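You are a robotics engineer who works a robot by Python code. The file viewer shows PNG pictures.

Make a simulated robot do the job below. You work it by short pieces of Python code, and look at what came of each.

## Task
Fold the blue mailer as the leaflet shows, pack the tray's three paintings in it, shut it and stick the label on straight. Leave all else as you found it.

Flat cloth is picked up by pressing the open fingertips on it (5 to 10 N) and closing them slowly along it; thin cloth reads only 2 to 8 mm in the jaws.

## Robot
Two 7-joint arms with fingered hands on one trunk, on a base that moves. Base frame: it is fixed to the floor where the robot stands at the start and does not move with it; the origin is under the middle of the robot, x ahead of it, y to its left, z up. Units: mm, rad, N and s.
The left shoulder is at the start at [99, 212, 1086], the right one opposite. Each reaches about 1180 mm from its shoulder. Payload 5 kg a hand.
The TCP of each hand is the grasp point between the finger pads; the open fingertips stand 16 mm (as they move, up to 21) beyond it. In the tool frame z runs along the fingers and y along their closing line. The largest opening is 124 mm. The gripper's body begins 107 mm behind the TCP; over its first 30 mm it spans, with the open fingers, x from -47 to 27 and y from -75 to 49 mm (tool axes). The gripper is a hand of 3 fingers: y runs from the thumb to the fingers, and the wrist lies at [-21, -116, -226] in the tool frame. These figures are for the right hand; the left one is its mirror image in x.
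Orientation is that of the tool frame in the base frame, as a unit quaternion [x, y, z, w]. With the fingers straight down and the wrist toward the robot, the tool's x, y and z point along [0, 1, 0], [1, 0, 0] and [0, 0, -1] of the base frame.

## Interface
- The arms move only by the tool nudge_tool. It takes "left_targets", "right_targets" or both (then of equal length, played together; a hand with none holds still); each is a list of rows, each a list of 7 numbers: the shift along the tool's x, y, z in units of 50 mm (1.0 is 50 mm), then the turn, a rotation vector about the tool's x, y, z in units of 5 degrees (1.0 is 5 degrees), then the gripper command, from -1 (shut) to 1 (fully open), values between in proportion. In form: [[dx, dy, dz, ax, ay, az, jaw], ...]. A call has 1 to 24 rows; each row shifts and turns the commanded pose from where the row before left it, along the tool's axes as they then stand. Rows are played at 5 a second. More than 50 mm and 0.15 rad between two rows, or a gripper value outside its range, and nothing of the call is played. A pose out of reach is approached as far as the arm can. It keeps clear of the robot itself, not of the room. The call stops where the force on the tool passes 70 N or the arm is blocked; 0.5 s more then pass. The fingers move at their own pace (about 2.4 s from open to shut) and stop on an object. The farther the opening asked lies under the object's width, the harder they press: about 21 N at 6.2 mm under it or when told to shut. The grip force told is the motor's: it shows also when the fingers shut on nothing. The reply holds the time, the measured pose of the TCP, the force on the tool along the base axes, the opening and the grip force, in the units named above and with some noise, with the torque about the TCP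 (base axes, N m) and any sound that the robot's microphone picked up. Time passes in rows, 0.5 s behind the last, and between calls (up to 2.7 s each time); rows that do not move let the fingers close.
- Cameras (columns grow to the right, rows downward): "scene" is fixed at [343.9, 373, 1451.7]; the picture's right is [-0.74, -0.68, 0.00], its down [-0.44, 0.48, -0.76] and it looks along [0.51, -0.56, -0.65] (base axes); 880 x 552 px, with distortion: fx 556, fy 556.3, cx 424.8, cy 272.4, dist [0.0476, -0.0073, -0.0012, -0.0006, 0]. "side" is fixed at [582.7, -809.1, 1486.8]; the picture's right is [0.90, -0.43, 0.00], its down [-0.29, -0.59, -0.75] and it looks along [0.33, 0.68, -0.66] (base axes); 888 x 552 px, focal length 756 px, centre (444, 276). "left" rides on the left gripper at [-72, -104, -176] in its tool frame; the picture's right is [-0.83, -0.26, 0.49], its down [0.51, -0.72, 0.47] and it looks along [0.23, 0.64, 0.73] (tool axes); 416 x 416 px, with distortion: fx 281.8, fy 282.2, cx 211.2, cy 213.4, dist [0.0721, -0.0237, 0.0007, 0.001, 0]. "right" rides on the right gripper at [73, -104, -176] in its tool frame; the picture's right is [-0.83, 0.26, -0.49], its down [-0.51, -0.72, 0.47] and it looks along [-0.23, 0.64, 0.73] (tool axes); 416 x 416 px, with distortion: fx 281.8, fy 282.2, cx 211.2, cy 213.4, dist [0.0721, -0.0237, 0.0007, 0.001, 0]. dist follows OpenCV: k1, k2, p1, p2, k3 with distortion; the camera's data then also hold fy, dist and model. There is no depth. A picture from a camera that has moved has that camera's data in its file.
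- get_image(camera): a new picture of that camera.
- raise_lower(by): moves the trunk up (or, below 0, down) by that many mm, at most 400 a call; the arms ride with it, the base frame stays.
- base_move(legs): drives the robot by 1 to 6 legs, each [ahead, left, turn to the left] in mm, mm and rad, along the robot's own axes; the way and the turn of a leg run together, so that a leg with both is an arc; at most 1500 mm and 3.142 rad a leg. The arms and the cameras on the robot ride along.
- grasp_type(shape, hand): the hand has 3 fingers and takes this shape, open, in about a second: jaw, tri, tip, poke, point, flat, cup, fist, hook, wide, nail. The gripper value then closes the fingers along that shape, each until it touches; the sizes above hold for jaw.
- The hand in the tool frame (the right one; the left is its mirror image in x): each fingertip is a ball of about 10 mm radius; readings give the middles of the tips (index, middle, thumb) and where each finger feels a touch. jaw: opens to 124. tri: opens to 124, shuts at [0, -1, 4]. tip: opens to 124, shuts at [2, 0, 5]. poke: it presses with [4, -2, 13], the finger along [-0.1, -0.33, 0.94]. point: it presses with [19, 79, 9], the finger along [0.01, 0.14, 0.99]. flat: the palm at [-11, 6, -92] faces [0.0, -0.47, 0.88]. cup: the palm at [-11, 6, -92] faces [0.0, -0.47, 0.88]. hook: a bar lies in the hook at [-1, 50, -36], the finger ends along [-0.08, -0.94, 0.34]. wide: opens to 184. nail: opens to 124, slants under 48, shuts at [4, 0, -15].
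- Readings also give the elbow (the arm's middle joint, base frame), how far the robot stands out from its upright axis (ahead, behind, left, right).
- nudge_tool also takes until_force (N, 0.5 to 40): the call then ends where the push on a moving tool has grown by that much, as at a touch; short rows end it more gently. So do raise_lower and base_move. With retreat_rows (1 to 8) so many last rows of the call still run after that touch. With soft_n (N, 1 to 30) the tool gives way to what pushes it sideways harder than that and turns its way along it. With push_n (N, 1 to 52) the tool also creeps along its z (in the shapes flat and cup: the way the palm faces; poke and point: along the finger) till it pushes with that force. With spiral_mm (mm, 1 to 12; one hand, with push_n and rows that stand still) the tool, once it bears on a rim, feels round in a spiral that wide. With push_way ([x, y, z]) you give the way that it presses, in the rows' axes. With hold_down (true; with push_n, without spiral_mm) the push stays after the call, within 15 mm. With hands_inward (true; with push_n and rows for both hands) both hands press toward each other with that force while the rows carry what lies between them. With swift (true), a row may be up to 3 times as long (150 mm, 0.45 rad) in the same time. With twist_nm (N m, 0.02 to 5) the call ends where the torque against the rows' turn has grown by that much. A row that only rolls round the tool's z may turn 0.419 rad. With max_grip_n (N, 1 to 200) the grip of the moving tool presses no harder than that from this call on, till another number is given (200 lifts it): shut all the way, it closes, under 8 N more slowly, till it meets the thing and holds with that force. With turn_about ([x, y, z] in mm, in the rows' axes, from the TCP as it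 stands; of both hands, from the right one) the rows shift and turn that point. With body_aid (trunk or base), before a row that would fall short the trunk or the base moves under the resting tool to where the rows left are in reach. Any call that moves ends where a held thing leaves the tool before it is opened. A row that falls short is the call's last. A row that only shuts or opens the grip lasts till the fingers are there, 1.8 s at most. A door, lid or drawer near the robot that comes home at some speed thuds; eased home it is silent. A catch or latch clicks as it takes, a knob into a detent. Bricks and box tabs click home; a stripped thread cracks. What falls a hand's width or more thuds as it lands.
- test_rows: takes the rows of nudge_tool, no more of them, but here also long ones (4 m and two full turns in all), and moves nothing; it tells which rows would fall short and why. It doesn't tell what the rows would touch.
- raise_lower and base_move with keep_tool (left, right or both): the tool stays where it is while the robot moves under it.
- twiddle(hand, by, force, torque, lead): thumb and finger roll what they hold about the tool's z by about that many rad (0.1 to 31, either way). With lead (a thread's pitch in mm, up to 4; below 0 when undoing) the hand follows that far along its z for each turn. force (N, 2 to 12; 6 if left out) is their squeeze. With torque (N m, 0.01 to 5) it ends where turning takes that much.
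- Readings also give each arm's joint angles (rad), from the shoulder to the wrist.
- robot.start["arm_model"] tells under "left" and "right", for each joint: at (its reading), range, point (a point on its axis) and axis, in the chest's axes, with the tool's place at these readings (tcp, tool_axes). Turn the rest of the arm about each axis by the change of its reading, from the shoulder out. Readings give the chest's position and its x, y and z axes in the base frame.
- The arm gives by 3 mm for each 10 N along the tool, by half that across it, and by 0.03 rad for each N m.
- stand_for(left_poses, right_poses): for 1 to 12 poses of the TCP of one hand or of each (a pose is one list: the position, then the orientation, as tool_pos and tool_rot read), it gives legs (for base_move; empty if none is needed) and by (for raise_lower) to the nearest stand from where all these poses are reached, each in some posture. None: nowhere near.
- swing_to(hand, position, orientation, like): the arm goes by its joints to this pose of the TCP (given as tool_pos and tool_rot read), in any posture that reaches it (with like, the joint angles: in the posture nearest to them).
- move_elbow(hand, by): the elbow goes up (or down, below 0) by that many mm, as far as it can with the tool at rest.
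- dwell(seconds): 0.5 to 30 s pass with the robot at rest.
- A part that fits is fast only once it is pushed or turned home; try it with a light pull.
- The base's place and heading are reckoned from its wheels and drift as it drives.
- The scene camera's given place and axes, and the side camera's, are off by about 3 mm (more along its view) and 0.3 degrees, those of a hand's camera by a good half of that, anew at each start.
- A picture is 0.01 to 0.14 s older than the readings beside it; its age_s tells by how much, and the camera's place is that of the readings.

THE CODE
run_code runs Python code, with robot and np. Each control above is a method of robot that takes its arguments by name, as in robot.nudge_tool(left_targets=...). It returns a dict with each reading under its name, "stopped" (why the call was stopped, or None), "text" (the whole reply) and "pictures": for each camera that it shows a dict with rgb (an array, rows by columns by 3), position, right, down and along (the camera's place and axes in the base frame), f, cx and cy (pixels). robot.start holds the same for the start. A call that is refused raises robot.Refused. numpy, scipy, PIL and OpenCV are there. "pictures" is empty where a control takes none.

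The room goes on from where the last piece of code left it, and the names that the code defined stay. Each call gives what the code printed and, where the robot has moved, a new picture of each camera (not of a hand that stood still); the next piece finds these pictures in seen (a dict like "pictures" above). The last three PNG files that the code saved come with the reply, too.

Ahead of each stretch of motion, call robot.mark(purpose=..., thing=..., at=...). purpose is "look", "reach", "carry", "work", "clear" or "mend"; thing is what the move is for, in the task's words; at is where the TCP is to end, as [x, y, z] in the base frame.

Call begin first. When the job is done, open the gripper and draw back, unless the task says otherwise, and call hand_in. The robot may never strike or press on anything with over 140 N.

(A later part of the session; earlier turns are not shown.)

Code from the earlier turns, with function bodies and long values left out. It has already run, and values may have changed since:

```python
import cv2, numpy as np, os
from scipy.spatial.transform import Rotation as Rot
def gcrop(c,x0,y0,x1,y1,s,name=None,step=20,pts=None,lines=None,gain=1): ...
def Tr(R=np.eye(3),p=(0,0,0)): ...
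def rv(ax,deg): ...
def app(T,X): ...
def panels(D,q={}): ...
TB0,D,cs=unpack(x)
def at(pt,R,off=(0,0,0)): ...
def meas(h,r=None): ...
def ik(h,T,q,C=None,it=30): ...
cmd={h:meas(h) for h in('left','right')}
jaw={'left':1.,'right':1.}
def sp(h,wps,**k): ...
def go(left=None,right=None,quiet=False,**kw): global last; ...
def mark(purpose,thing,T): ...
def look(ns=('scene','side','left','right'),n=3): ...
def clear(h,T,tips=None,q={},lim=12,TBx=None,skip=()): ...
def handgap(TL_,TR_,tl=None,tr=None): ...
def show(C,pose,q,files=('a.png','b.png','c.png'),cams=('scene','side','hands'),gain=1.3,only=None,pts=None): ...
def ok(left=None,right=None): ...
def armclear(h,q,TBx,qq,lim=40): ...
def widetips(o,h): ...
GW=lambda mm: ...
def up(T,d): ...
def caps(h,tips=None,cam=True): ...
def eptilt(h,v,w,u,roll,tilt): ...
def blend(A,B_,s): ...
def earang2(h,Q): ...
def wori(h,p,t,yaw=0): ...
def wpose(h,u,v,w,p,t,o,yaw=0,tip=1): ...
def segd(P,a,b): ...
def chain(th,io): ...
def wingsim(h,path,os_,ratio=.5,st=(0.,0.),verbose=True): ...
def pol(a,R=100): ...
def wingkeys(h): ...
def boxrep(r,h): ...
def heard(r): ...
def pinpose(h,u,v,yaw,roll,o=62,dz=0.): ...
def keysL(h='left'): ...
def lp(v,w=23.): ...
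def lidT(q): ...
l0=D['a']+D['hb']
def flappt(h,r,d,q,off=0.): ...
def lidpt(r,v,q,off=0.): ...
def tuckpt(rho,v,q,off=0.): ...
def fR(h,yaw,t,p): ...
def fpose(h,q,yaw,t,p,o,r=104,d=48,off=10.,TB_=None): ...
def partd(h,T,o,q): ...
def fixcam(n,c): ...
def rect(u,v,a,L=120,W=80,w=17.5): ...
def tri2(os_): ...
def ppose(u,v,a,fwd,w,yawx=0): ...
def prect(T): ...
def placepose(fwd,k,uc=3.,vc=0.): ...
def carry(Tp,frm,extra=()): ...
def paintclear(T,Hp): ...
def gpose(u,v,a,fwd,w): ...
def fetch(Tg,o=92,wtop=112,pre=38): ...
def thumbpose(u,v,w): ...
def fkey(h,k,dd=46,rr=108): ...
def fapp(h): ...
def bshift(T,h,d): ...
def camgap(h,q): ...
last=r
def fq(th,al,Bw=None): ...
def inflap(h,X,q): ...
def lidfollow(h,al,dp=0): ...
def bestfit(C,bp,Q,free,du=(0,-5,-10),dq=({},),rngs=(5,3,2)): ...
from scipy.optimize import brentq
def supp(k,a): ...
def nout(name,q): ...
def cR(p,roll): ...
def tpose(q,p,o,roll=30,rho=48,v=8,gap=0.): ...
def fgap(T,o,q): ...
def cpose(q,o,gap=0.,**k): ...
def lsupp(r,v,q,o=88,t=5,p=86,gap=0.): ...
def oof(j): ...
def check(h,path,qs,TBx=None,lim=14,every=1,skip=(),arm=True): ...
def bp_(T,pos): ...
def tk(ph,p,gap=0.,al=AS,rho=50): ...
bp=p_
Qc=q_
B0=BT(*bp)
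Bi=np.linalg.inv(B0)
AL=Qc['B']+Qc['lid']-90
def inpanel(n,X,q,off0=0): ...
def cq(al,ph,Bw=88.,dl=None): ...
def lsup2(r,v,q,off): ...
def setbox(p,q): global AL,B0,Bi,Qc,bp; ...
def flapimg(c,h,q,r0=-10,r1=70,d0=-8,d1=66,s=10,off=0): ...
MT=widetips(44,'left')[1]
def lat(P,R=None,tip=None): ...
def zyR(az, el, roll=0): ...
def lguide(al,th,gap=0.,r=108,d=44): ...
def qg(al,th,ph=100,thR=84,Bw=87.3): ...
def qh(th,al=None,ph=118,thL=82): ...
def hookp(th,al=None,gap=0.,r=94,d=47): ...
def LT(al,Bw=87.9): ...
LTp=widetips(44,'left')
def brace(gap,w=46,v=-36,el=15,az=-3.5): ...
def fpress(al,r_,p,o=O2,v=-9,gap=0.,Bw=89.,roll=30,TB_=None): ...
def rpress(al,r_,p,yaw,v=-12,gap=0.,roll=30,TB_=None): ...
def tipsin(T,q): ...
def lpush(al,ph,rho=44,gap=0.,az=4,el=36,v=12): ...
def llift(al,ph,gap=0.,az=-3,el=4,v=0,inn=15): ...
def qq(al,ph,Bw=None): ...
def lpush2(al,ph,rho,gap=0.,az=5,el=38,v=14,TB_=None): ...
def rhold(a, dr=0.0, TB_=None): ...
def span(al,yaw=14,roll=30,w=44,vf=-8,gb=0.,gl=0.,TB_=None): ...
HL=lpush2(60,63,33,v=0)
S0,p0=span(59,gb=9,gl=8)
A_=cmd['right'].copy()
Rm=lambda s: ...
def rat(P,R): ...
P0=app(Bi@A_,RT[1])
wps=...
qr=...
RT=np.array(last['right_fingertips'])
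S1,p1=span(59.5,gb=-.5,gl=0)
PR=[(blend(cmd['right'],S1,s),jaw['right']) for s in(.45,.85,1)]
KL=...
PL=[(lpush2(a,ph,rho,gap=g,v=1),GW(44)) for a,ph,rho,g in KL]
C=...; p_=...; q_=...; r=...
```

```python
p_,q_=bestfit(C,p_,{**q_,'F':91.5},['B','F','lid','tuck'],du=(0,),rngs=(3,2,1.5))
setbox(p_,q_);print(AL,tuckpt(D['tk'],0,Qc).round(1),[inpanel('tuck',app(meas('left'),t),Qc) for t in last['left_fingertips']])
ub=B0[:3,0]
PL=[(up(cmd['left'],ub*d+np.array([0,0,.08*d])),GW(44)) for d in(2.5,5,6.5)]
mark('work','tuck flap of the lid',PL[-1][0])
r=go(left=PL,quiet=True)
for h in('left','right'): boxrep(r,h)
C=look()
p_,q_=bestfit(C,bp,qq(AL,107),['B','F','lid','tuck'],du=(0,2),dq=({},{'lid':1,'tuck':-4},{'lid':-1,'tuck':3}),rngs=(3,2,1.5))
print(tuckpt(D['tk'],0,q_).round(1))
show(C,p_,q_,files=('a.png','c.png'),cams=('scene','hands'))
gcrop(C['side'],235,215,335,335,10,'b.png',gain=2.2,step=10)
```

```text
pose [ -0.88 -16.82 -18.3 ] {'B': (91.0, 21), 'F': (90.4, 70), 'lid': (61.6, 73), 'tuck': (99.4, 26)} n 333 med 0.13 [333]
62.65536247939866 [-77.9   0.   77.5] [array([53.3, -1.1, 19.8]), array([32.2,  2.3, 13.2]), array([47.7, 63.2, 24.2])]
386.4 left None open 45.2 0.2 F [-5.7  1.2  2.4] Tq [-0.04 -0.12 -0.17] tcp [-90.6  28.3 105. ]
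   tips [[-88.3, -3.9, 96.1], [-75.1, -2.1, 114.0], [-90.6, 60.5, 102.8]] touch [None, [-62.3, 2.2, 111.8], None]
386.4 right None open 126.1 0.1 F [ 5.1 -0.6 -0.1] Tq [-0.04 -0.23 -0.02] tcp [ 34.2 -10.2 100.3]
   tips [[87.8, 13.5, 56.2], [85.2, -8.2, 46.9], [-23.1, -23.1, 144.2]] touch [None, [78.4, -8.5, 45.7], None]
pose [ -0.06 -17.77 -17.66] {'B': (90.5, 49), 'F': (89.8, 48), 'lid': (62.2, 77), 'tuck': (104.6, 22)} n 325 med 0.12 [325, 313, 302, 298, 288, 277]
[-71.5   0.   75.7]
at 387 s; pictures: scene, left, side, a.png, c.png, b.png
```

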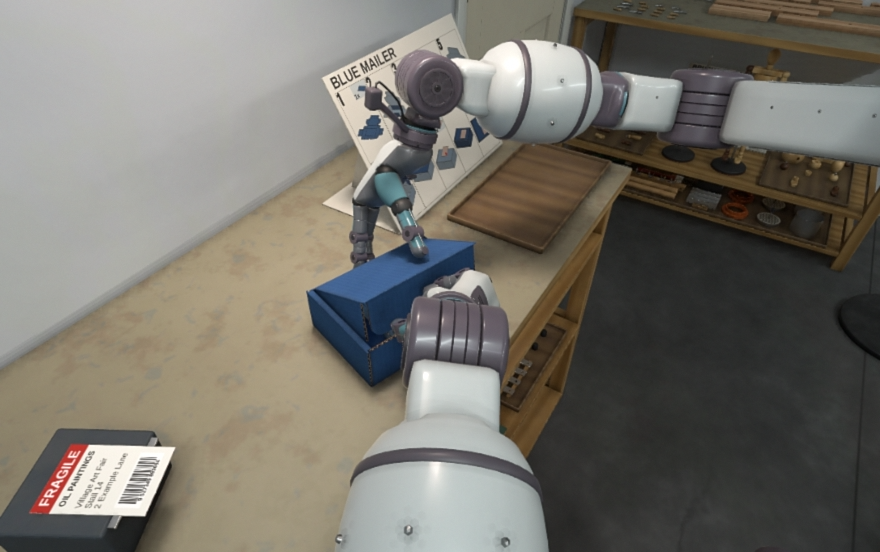

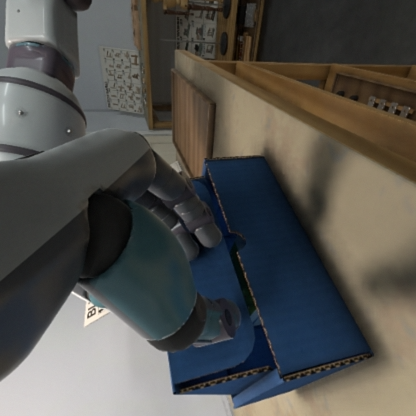

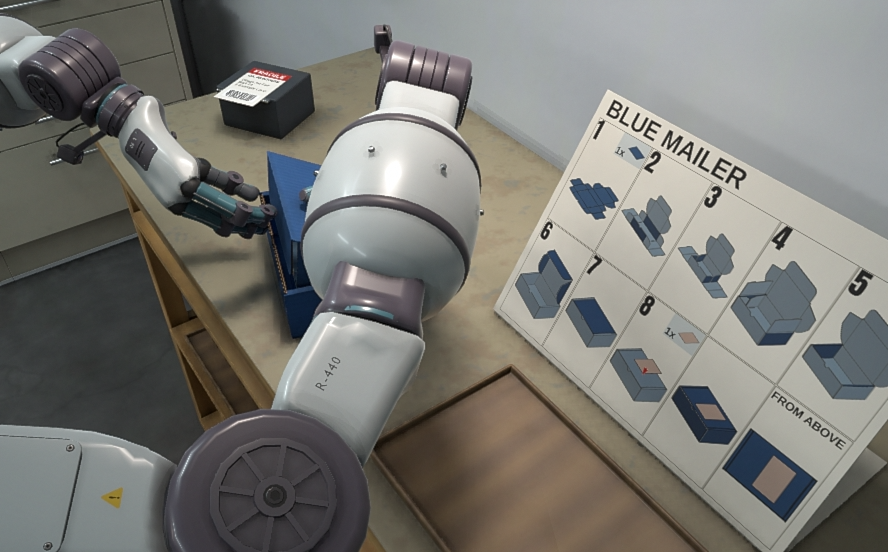

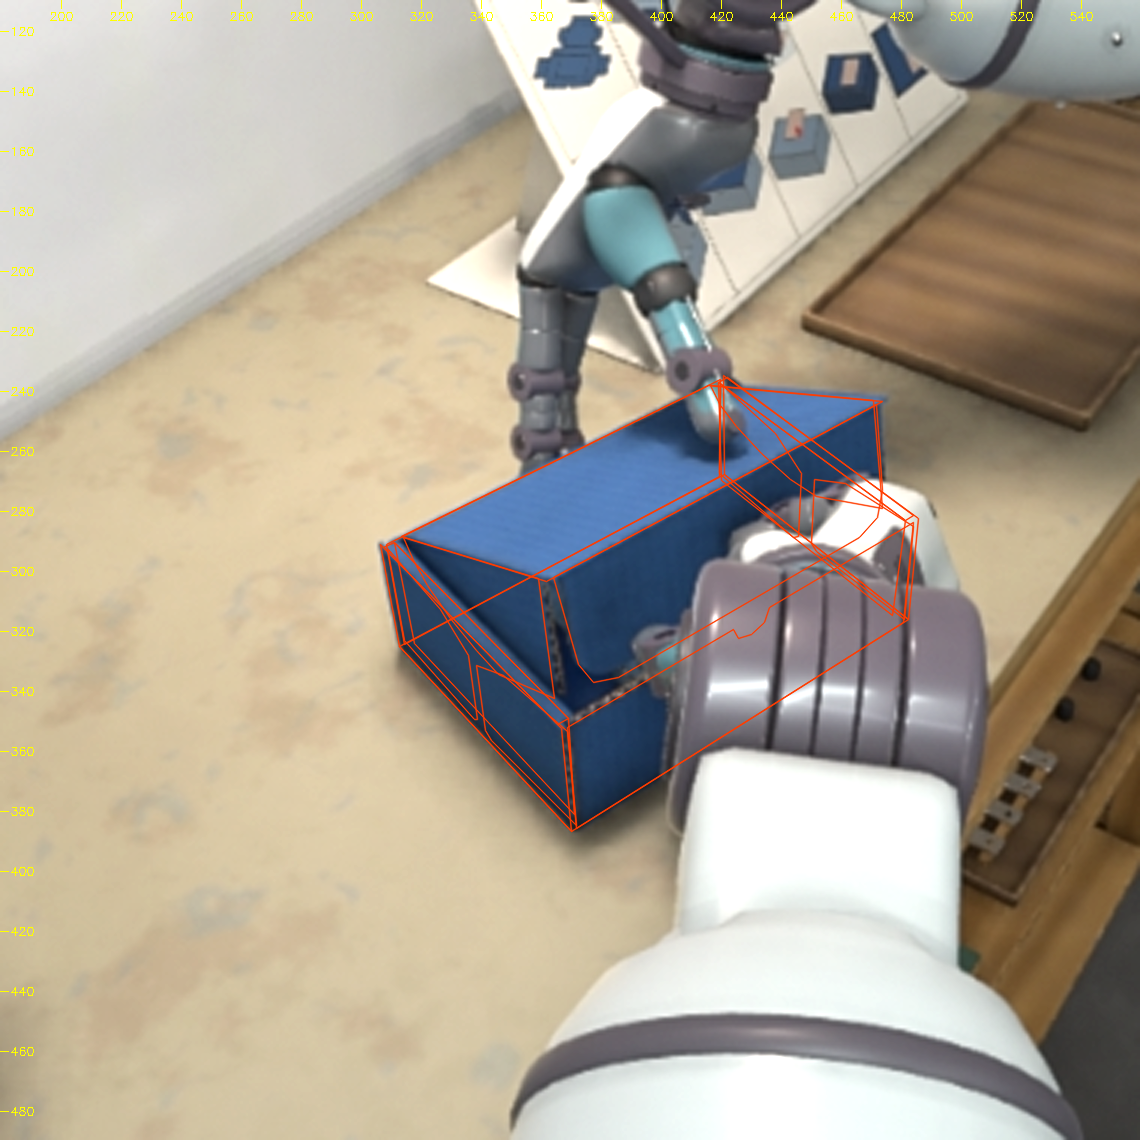

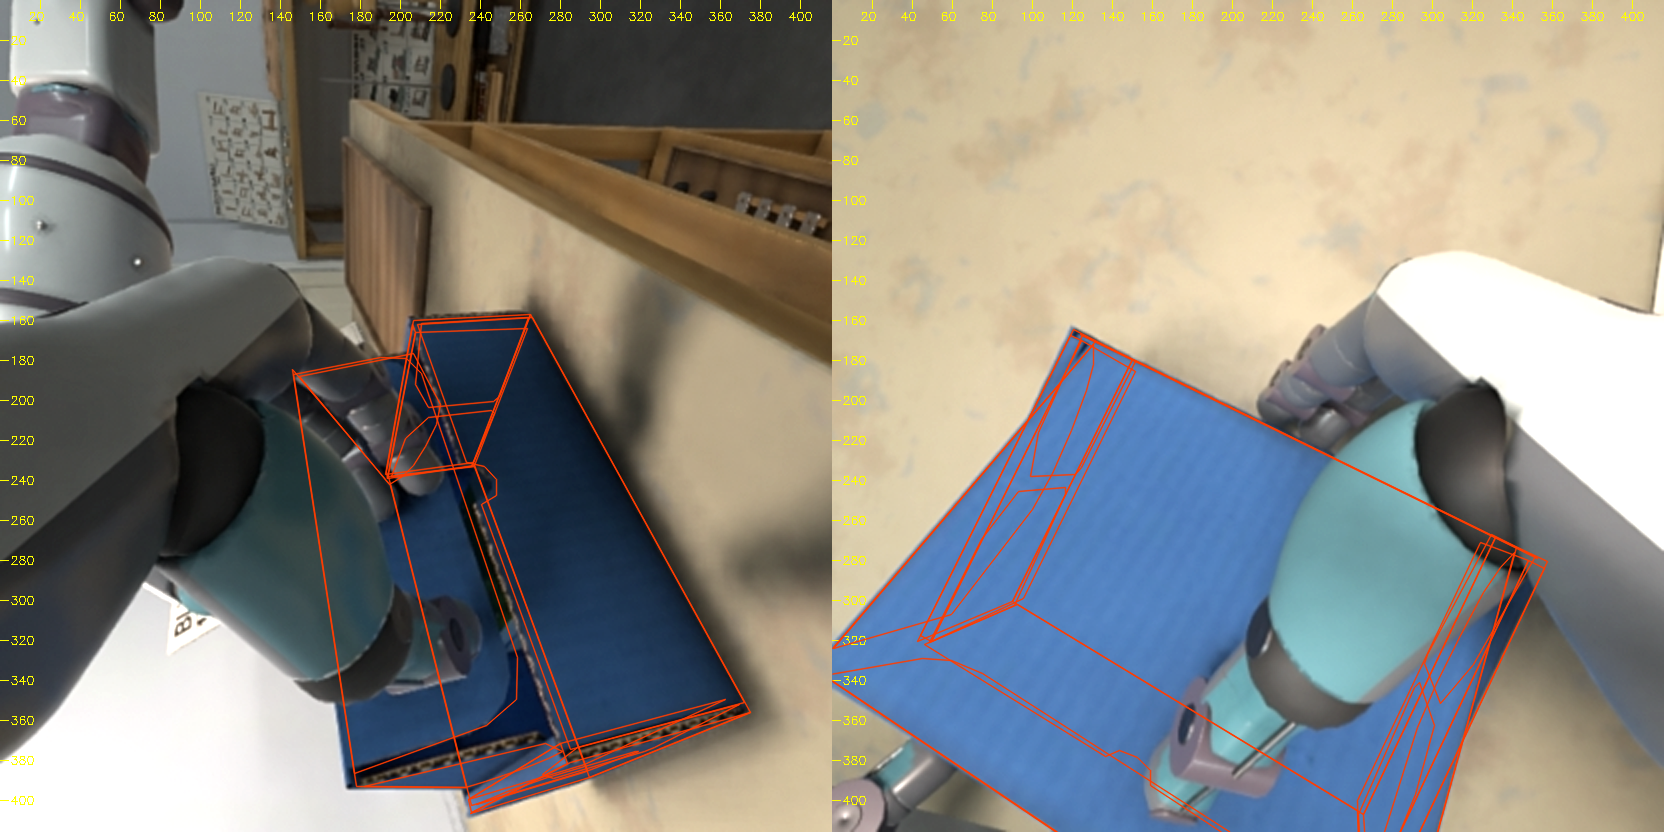

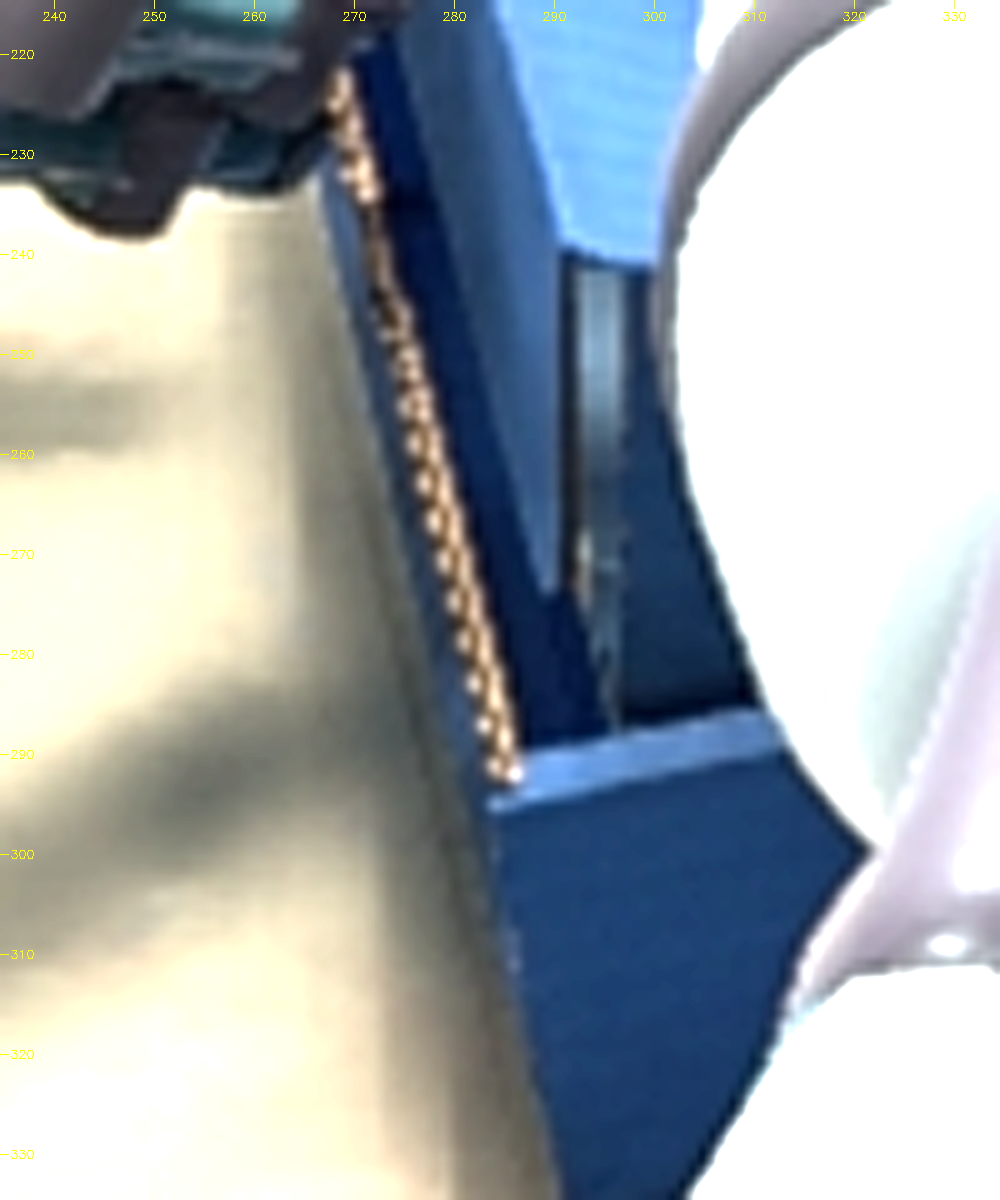

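```python
import inspect
setbox(p_,q_)
print(bp,Qc)
```

```text
[ -0.05731807 -17.76961623 -17.65511   ] {'F': np.float64(89.83959613106896), 'B': np.float64(90.51348194847085), 'lid': np.float64(62.193167380876005), 'dR': 87, 'dL': 87, 'eFR': 91, 'eBR': 92, 'iL': 180, 'iR': 180, 'eBL': 89, 'eFL': 88, 'oR': 90, 'oL': 90, 'tuck': np.float64(104.57482749659391)}
at 387 s; pictures: none, as the robot has not moved
```

```python
C=look()
show(C,bp,Qc)
for h in('left','right'): boxrep(last,h); print(h,(Bi@cmd[h])[:3,3].round(1),oof(jaw[h]), np.array(last[h+'_joint angles']).round(2))
print(D,l0,AL,MT,LTp,RT)
```

```text
386.4 left None open 45.2 0.2 F [-5.7  1.2  2.4] Tq [-0.04 -0.12 -0.17] tcp [-91.3  29.9 105. ]
   tips [[-89.4, -2.2, 96.1], [-76.2, -0.6, 114.0], [-91.0, 62.2, 102.8]] touch [None, [-63.4, 3.5, 111.8], None]
left [-88.9  31.1 103.2] 44.0 [ 1.35  0.96 -0.98  2.2   1.08 -0.71 -0.98]
386.4 right None open 126.1 0.1 F [ 5.1 -0.6 -0.1] Tq [-0.04 -0.23 -0.02] tcp [ 33.  -10.  100.3]
   tips [[86.9, 13.2, 56.2], [84.1, -8.5, 46.9], [-24.4, -22.2, 144.2]] touch [None, [77.2, -8.8, 45.7], None]
right [29.7 -8.4 99.5] 124.0 [ 1.73  0.56 -1.14  1.48  1.46 -1.42  1.21]
{'a': np.float64(76.70314483158434), 'b': np.float64(108.49171224569072), 'hf': np.float64(70.69341159760437), 'hb': np.float64(70.79232979595675), 'bw': np.float64(105.34123845049209), 'ear': np.float64(72.16178245318655), 'ho': 72.0, 'sp': 6.0, 'hi': np.float64(69.25846302648384), 'L': np.float64(149.8711509978269), 'lw': np.float64(97.06364784069773), 'df': np.float64(61.712152817416005), 'tk': np.float64(65.36838954701682), 'tw': np.float64(92.20112345176788), 'ia': np.float64(73.24843968018507), 'ib': np.float64(2.322234398400066)} 147.49547462754109 62.706649329346874 [16.0, 32.0, 5.0] [[-9.0, 32.0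, 4.5], [16.0, 32.0, 5.0], [-0.0, -32.0, 3.0]] [[  9.1  72.7   3.4]
 [-16.2  72.6   5.2]
 [ -0.3 -71.6   2.1]]
at 387 s; pictures: a.png, b.png, c.png
```

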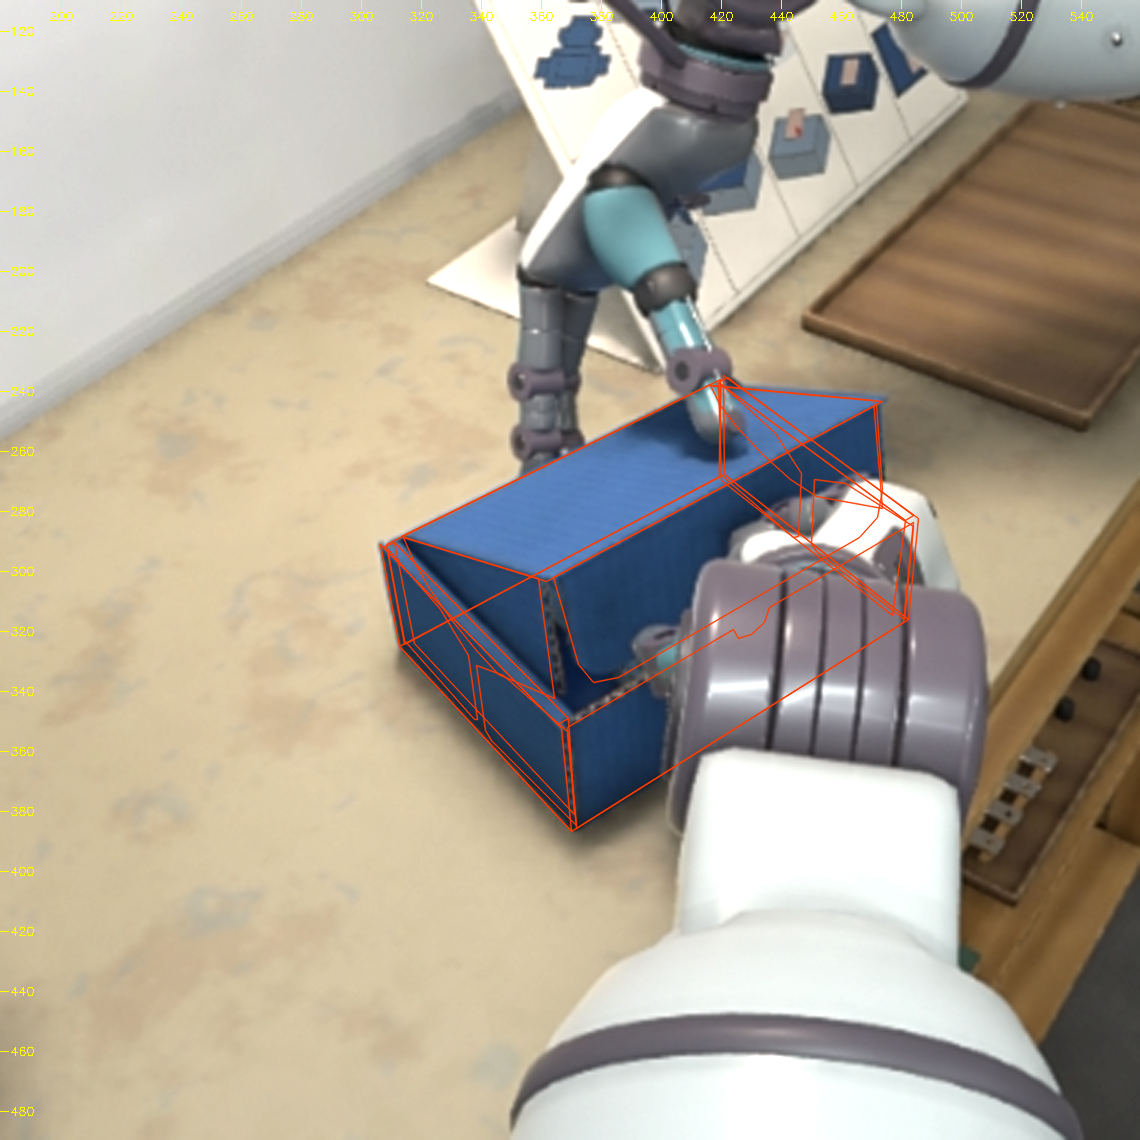

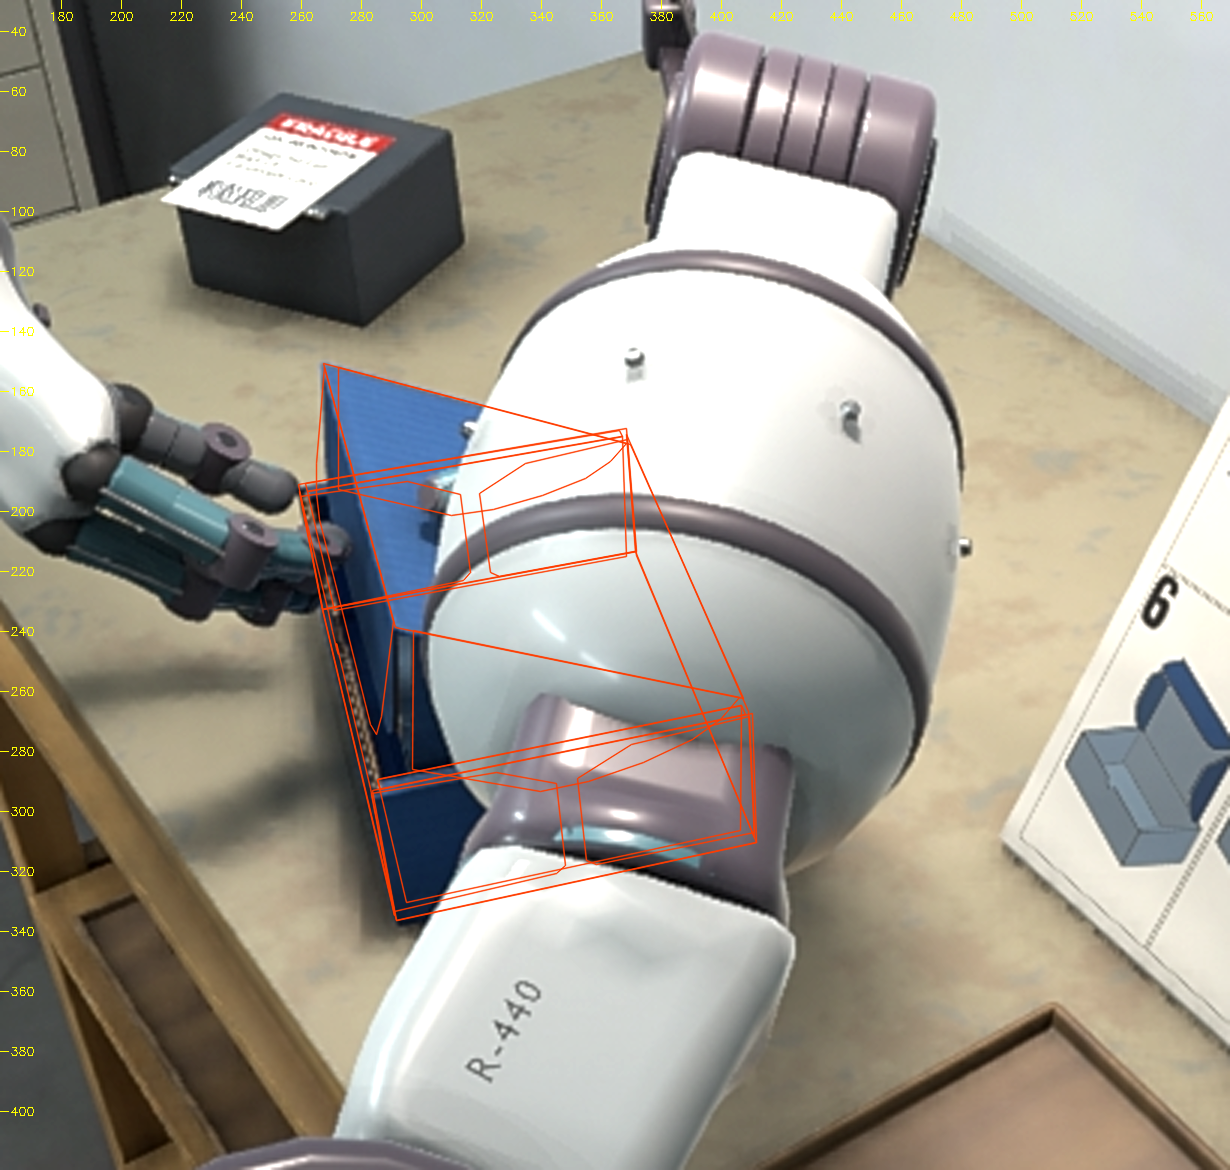

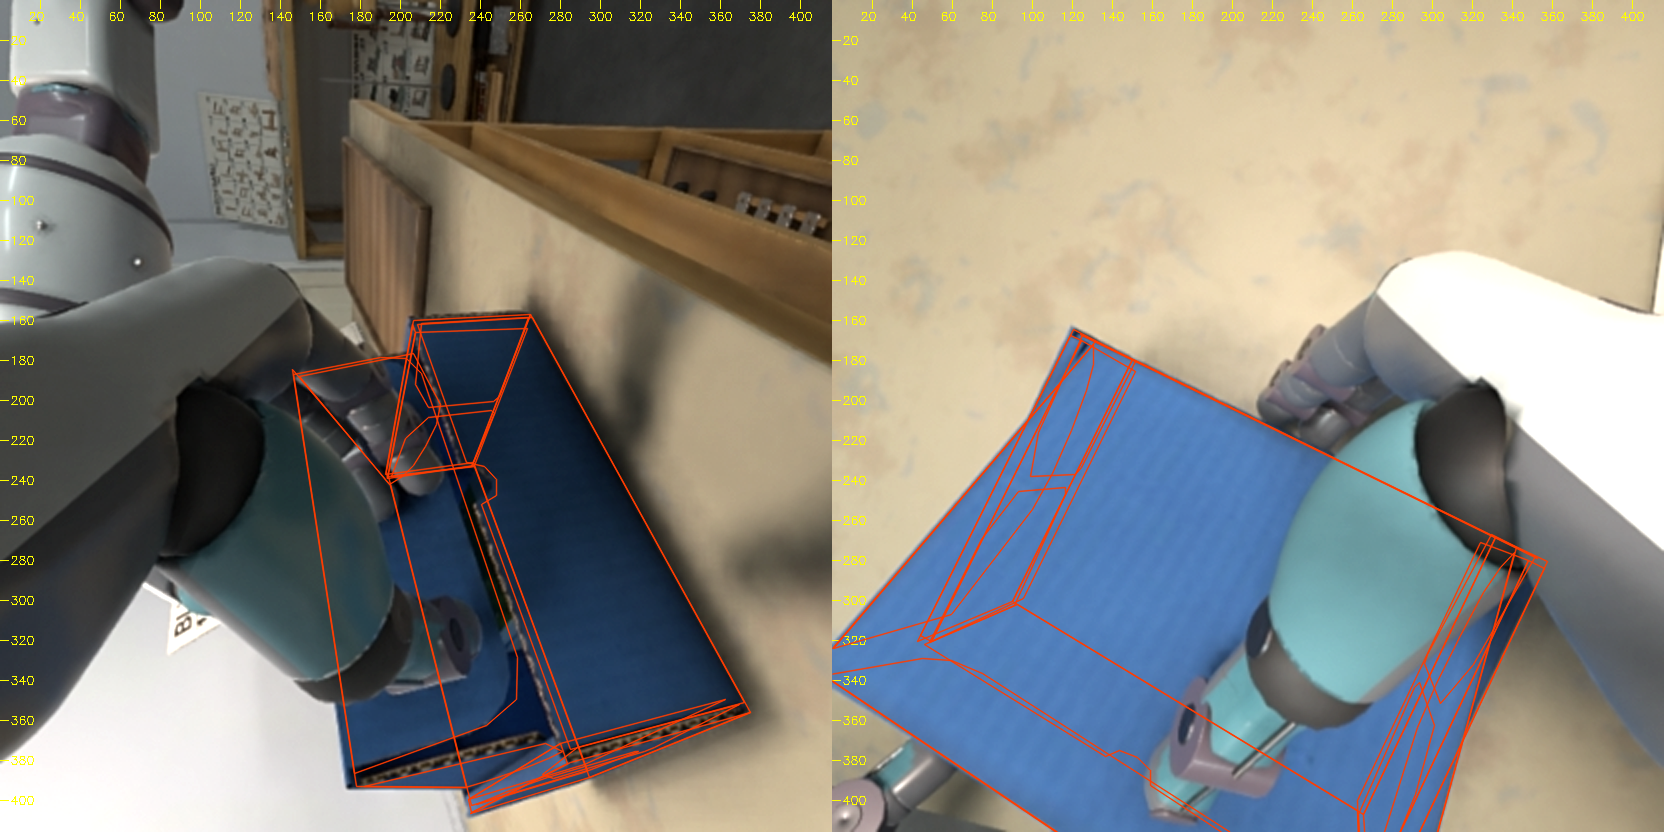

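```python
Mr=meas('right');Ml=meas('left')
print('meas tips in lid',tipsin(Mr,Qc),'cmd',tipsin(cmd['right'],Qc))
for al in (AL-2,AL,66,71,80,90):
    T,p=span(al);print(round(al,1),round(p,1),(Bi@T)[:3,3].round(1),[app(Bi@T,t).round(1).tolist() for t in RT], np.degrees(Rot.from_matrix(T[:3,:3].T@cmd['right'][:3,:3]).as_rotvec()).round(1))
print('cmd',[app(Bi@cmd['right'],t).round(1).tolist() for t in RT])
print('meas',[app(Bi@Mr,t).round(1).tolist() for t in RT], np.degrees(Rot.from_matrix(Mr[:3,:3].T@cmd['right'][:3,:3]).as_rotvec()).round(1))
Hl=np.linalg.inv(LT(AL,Qc['B']))@cmd['left']
Hm=np.linalg.inv(LT(AL,Qc['B']))@Ml
for al in(66,69,71,73):
    T=LT(al,Qc['B'])@Hm;q=qq(al,104.6)
    print(al,[app(Bi@T,t).round(1).tolist() for t in LTp],clear('left',T,widetips(44,'left'),q,14,B0),tuckpt(D['tk'],0,q).round(1))
```

```text
meas tips in lid [[-16.3, 13.2, -8.0], [-18.2, -9.4, -19.4], [121.1, -22.9, 19.2]] cmd [[-13.5, 15.2, -10.7], [-15.4, -7.4, -22.1], [123.5, -21.8, 17.4]]
60.7 -37.8 [35.5 -8.9 98.5] [[89.8, 14.5, 55.3], [86.4, -8.0, 44.1], [-20.8, -22.1, 140.9]] [ 1.1 -0.2  0.3]
62.7 -36.1 [33.7 -9.3 97.1] [[89.3, 14.4, 55.5], [86.2, -8.0, 44.1], [-23.7, -22.8, 137.7]] [ 2.5 -0.2  1.1]
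66 -33.3 [31.2 -9.9 94.5] [[88.7, 14.3, 55.9], [86.1, -8.0, 44.1], [-28.1, -23.9, 132.1]] [ 5.  -0.2  2.5]
71 -28.9 [ 27.6 -10.8  90.2] [[87.8, 14.1, 56.5], [86.1, -8.0, 44.1], [-34.3, -25.4, 123.2]] [ 8.8 -0.2  4.7]
80 -21.0 [ 21.9 -12.2  81.8] [[86.1, 13.6, 57.3], [86.1, -8.0, 44.1], [-43.8, -27.8, 105.6]] [15.7 -0.2  8.7]
90 -11.9 [ 19.  -13.5  71.4] [[86.0, 13.1, 58.0], [88.1, -8.0, 44.1], [-49.6, -29.8, 84.2]] [23.6 -0.2 13.2]
cmd [[83.1, 15.2, 55.1], [79.6, -7.4, 44.1], [-25.7, -21.8, 142.9]]
meas [[86.9, 13.2, 56.2], [83.3, -9.4, 45.2], [-22.7, -22.9, 143.4]] [ 0.5  0.1 -0.2]
66 [[-91.8, -2.1, 85.6], [-77.1, -0.8, 105.8], [-93.2, 62.0, 93.4]] {'F': ('i3', 11.3), 'tuck': ('m3', 0.3)} [-71.5   0.   67.3]
69 [[-92.3, -2.1, 76.8], [-78.7, -0.8, 97.7], [-94.2, 62.0, 84.5]] {'F': ('i3', 7.3), 'tuck': ('m3', 0.3)} [-71.1   0.   59.5]
71 [[-92.4, -2.1, 70.9], [-79.6, -0.8, 92.3], [-94.6, 62.0, 78.6]] {'F': ('i3', 6.1), 'tuck': ('m3', 0.3)} [-70.7   0.   54.4]
73 [[-92.3, -2.1, 65.0], [-80.2, -0.8, 86.9], [-94.7, 62.0, 72.6]] {'F': ('i3', 4.5), 'tuck': ('m3', 0.3)} [-70.    0.   49.3]
at 387 s; pictures: none, as the robot has not moved
```

```python
als=[61.5,63.8,66.2,68.4,70.2,71.]
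pr=[(span(a,gb=-6.5+1.0*(i+1)/6,gl=-.5)[0],jaw['right']) for i,a in enumerate(als)]
pl=[(LT(max(AL,a),Qc['B'])@Hl,jaw['left']) for a in als]
print(ok(pl,pr))
for a,(Tl_,_),(Tr_,_) in zip(als,pl,pr): print(a,handgap(Tl_,Tr_,widetips(44,'left'),widetips(124,'right')))
mark('work','lid of the mailer, tuck into the front',pr[-1][0])
r=go(left=pl,right=pr,until_force=9,quiet=True)
for h in('left','right'): boxrep(r,h)
print(heard(r))
C=look();p_,q_=bestfit(C,bp,qq(70.5,104.6),['lid','tuck','F','B'],du=(0,-2))
show(C,p_,q_)
```

```text
True
61.5 ('m3', 't3', 35)
63.8 ('m3', 't3', 33)
66.2 ('m3', 't3', 33)
68.4 ('m3', 't3', 33)
70.2 ('m3', 't3', 33)
71.0 ('m3', 't3', 33)
388.4 left None open 45.5 0.1 F [-3.8 -0.   0.7] Tq [-0.03 -0.05 -0.14] tcp [-92.6  31.2  79.3]
   tips [[-89.4, -1.0, 70.9], [-77.5, -0.4, 91.5], [-92.0, 63.4, 77.2]] touch [None, [-65.4, 3.3, 91.3], None]
388.4 right None open 118.1 0.0 F [4.4 0.1 1.2] Tq [-0.03 -0.12 -0.05] tcp [ 27.3 -11.9  91.7]
   tips [[87.4, 12.6, 57.5], [83.2, -10.1, 46.8], [-36.0, -25.3, 126.2]] touch [None, [76.3, -9.5, 46.7], [-40.2, -26.4, 117.4]]
EXTRA ["left joints allow a turn about the tool's z of: [3.84, -1.571]", "right joints allow a turn about the tool's z of: [2.269, -2.618]"]
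None
pose [ -1.15 -19.12 -17.92] {'lid': (66.3, 77), 'tuck': (106.7, 10), 'F': (87.7, 61), 'B': (92.1, 34)} n 415 med 0.23 [415, 410]
at 388 s; pictures: scene, right, left, side, a.png, b.png, c.png
```

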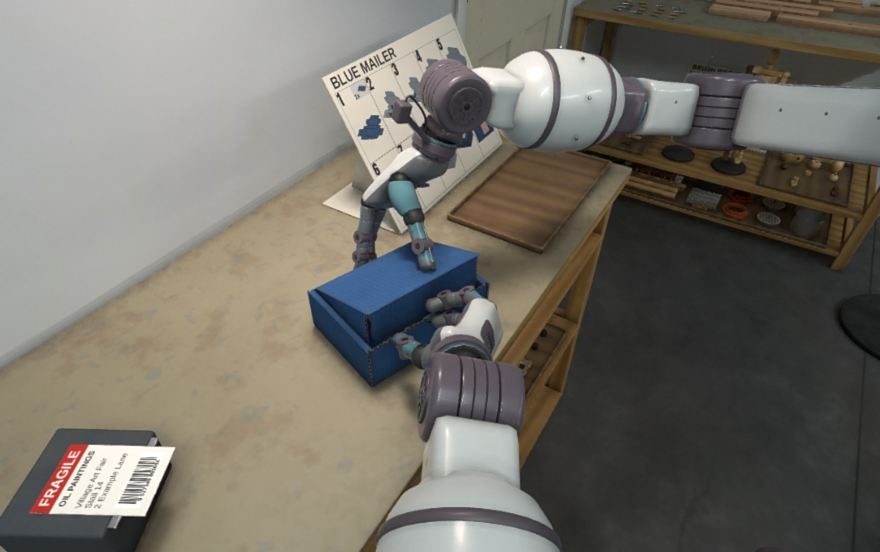

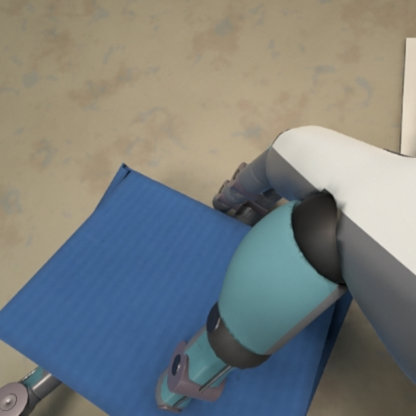

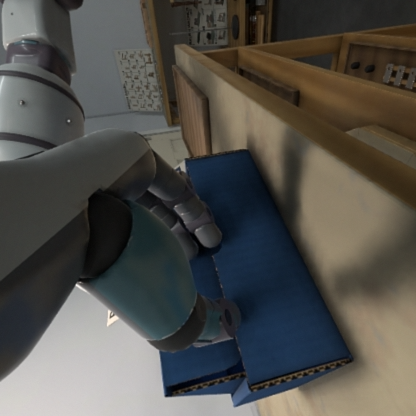

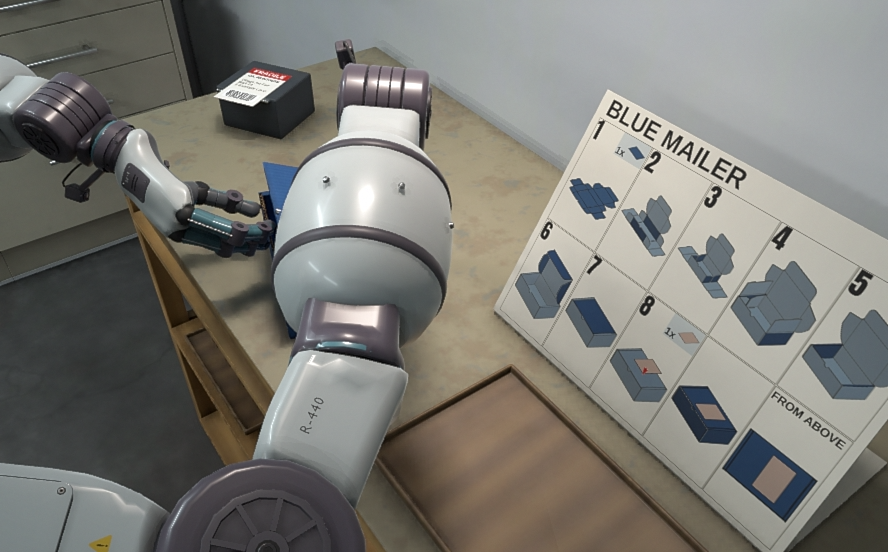

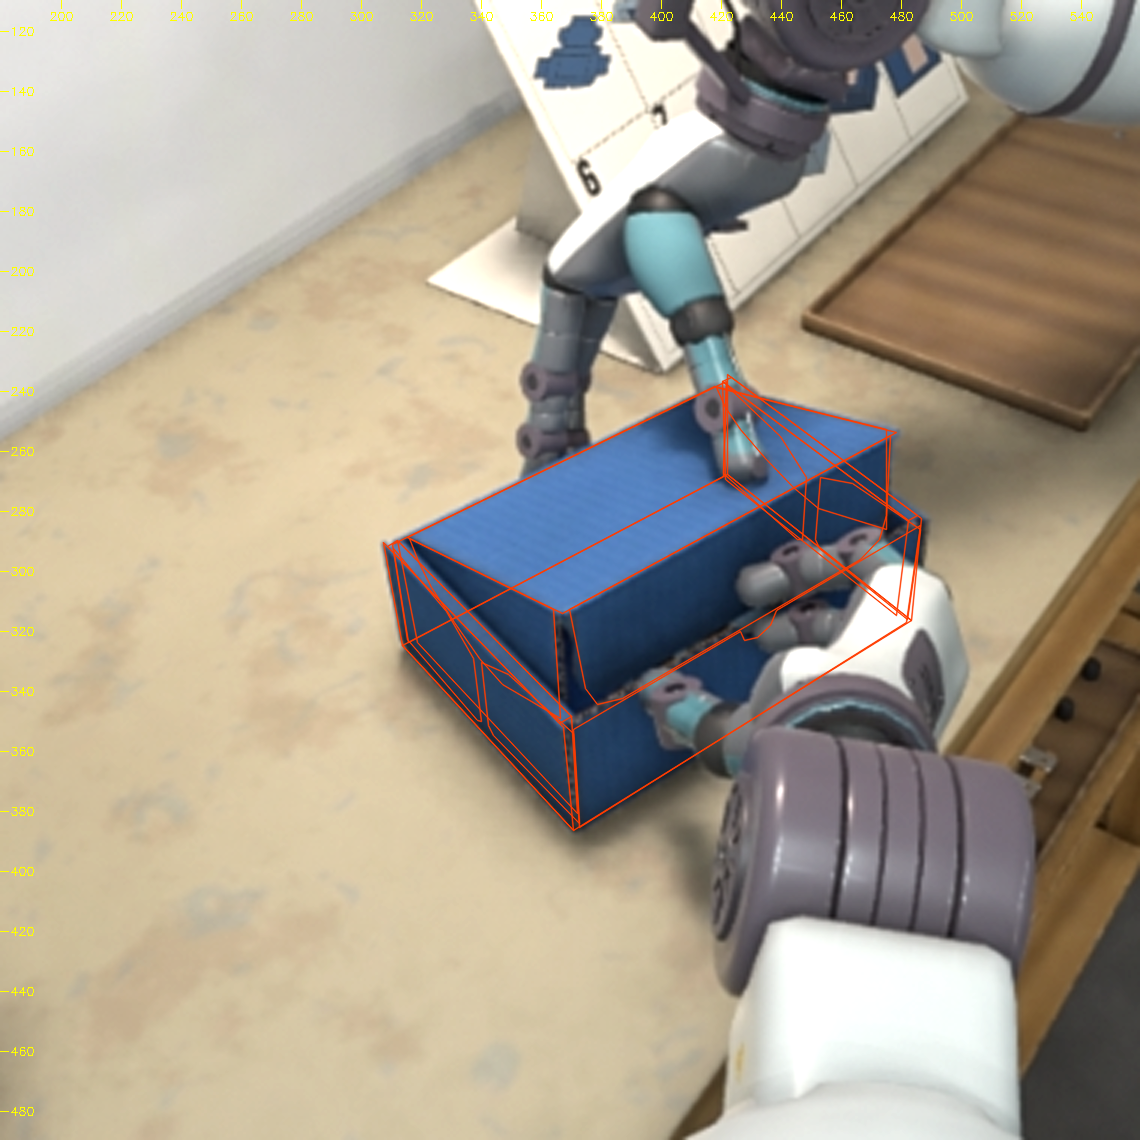

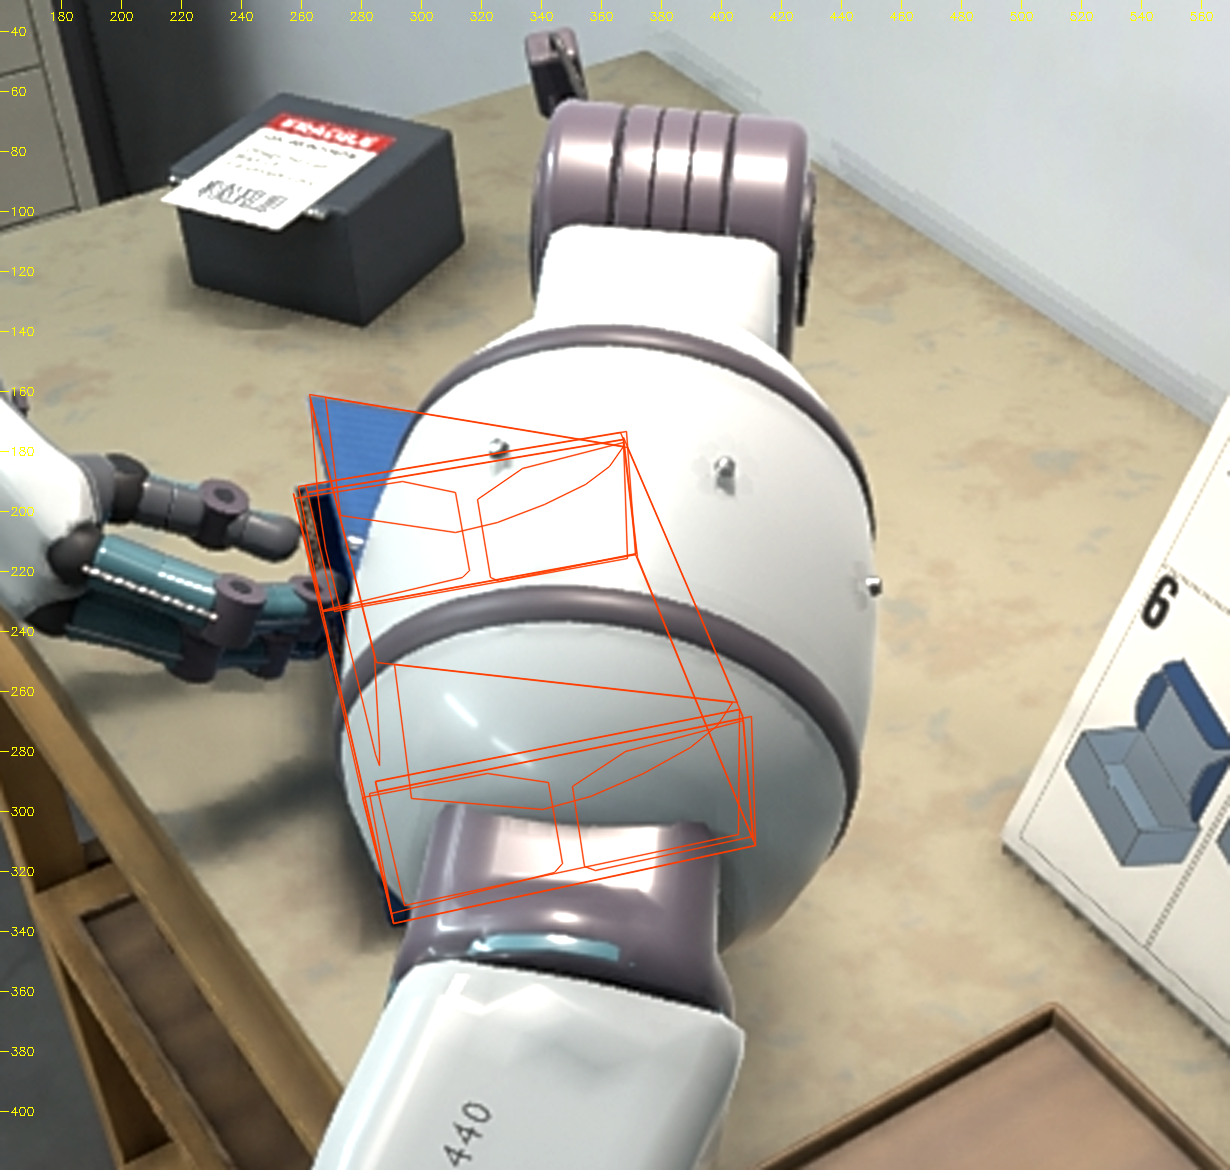

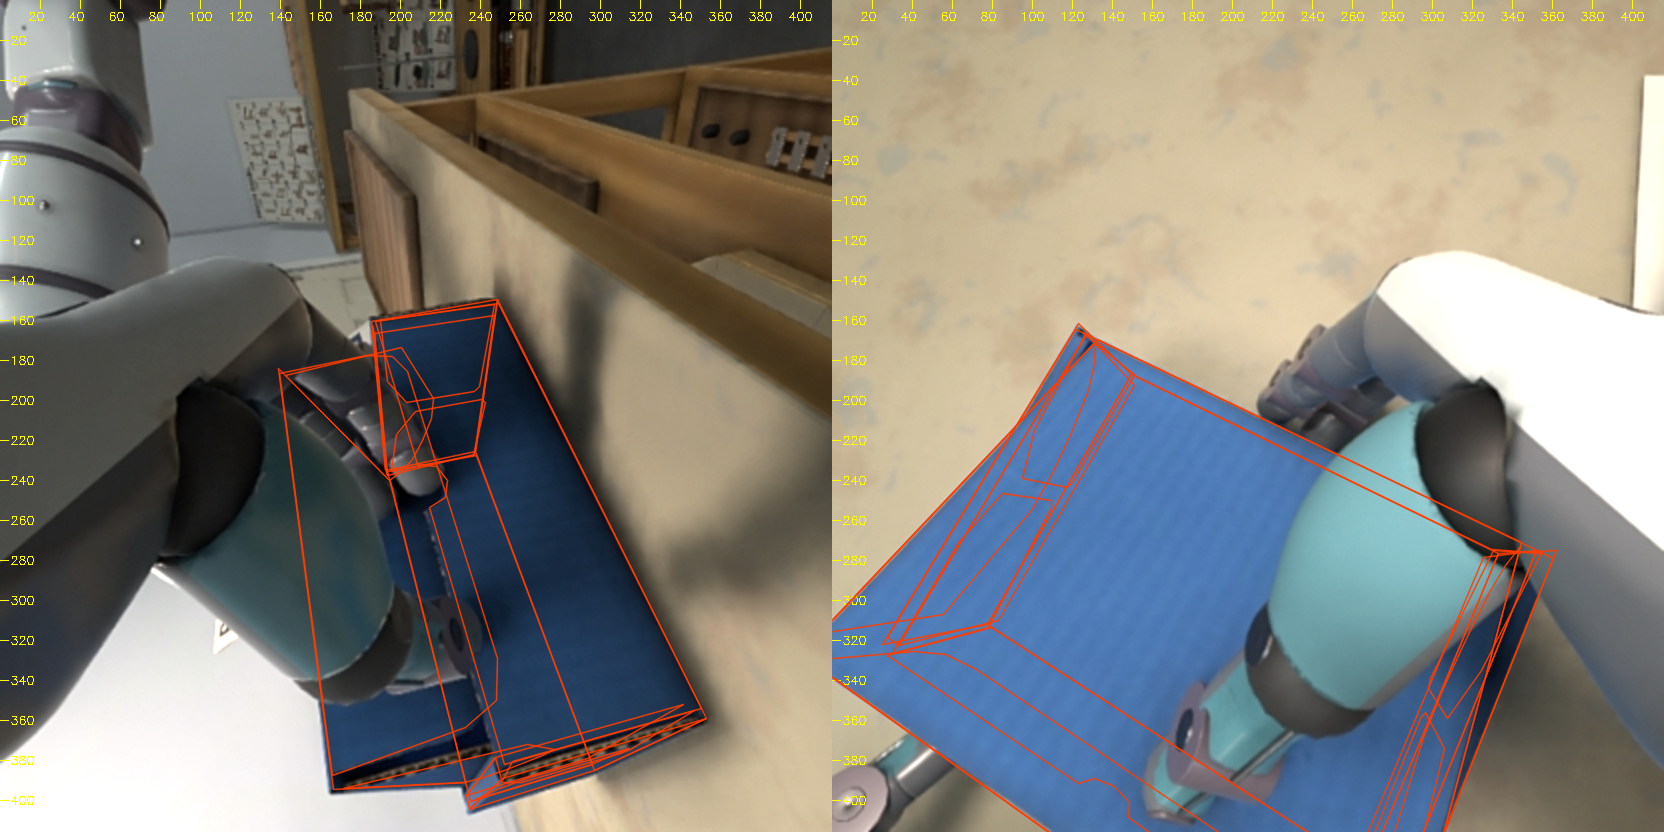

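```python
setbox(p_,{**q_,'F':89.5,'B':91.,'lid':q_['lid']+q_['B']-91.})
print(AL,tipsin(meas('right'),Qc))
als=[71.5,72.5,74.5,77,80,83,86,88.5,90.3,91.3]
gbs=[-4.5,-3.5,-2.5,-2,-1.5,-1,-1,-1,-1,-1]
pr=[(span(a,gb=g,gl=-1.5)[0],jaw['right']) for a,g in zip(als,gbs)]
L0=cmd['left'];Rb=B0[:3,:3]
ds=[(-5,0,1),(-11,1,2),(-17,3,3),(-22,6,4),(-26,10,5),(-29,15,6),(-32,20,7),(-34,25,8),(-35.5,29,9),(-36,31,9.5)]
pl=[(Tr(L0[:3,:3],L0[:3,3]+Rb@np.array(d,float)),jaw['left']) for d in ds]
print((Bi@cmd['right'])[:3,3].round(1),(Bi@pr[0][0])[:3,3].round(1))
print(ok(pl,pr))
for a,(Tl_,_),(Tr_,_) in zip(als,pl,pr):
    q=qq(a-2,99-(a-70)*.45);print(a,handgap(Tl_,Tr_,widetips(44,'left'),widetips(124,'right')),clear('left',Tl_,widetips(44,'left'),q,14,B0),clear('right',Tr_,widetips(124,'right'),q,6,B0))
```

```text
68.42617193710467 [[-16.5, 14.6, -7.8], [-19.4, -7.5, -19.9], [121.6, -24.6, 10.3]]
[23.2 -9.  90.7] [ 22.4 -10.9  89.7]
True
71.5 ('m3', 't3', 34) {'F': ('i3', 7.8), 'tuck': ('m3', -2.3)} {'B': ('m3', -6.6), 'lid': ('t3', -5.9)}
72.5 ('m3', 't3', 38) {'F': ('i3', 12.9), 'tuck': ('m3', 3.7)} {'B': ('m3', -5.6), 'lid': ('t3', -5.9)}
74.5 ('m3', 't3', 41) {'tuck': ('m3', 9.6)} {'B': ('m3', -4.6), 'lid': ('t3', -5.9)}
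77 ('m3', 't3', 43) {} {'B': ('i3', -4.2), 'lid': ('t3', -5.9)}
80 ('m3', 't3', 46) {} {'B': ('i3', -4.2), 'lid': ('t3', -5.9)}
83 ('m3', 't3', 50) {} {'B': ('i3', -3.8), 'lid': ('t3', -5.9)}
86 ('m3', 't3', 54) {} {'B': ('i3', -3.7), 'lid': ('t3', -6.0)}
88.5 ('m3', 't3', 60) {} {'B': ('i3', -3.7), 'lid': ('t3', -6.0)}
90.3 ('m3', 't3', 64) {} {'B': ('i3', -3.7), 'lid': ('t3', -6.0)}
91.3 ('m3', 't3', 66) {} {'B': ('i3', -3.7), 'lid': ('t3', -6.0)}
at 388 s; pictures: scene, side
```

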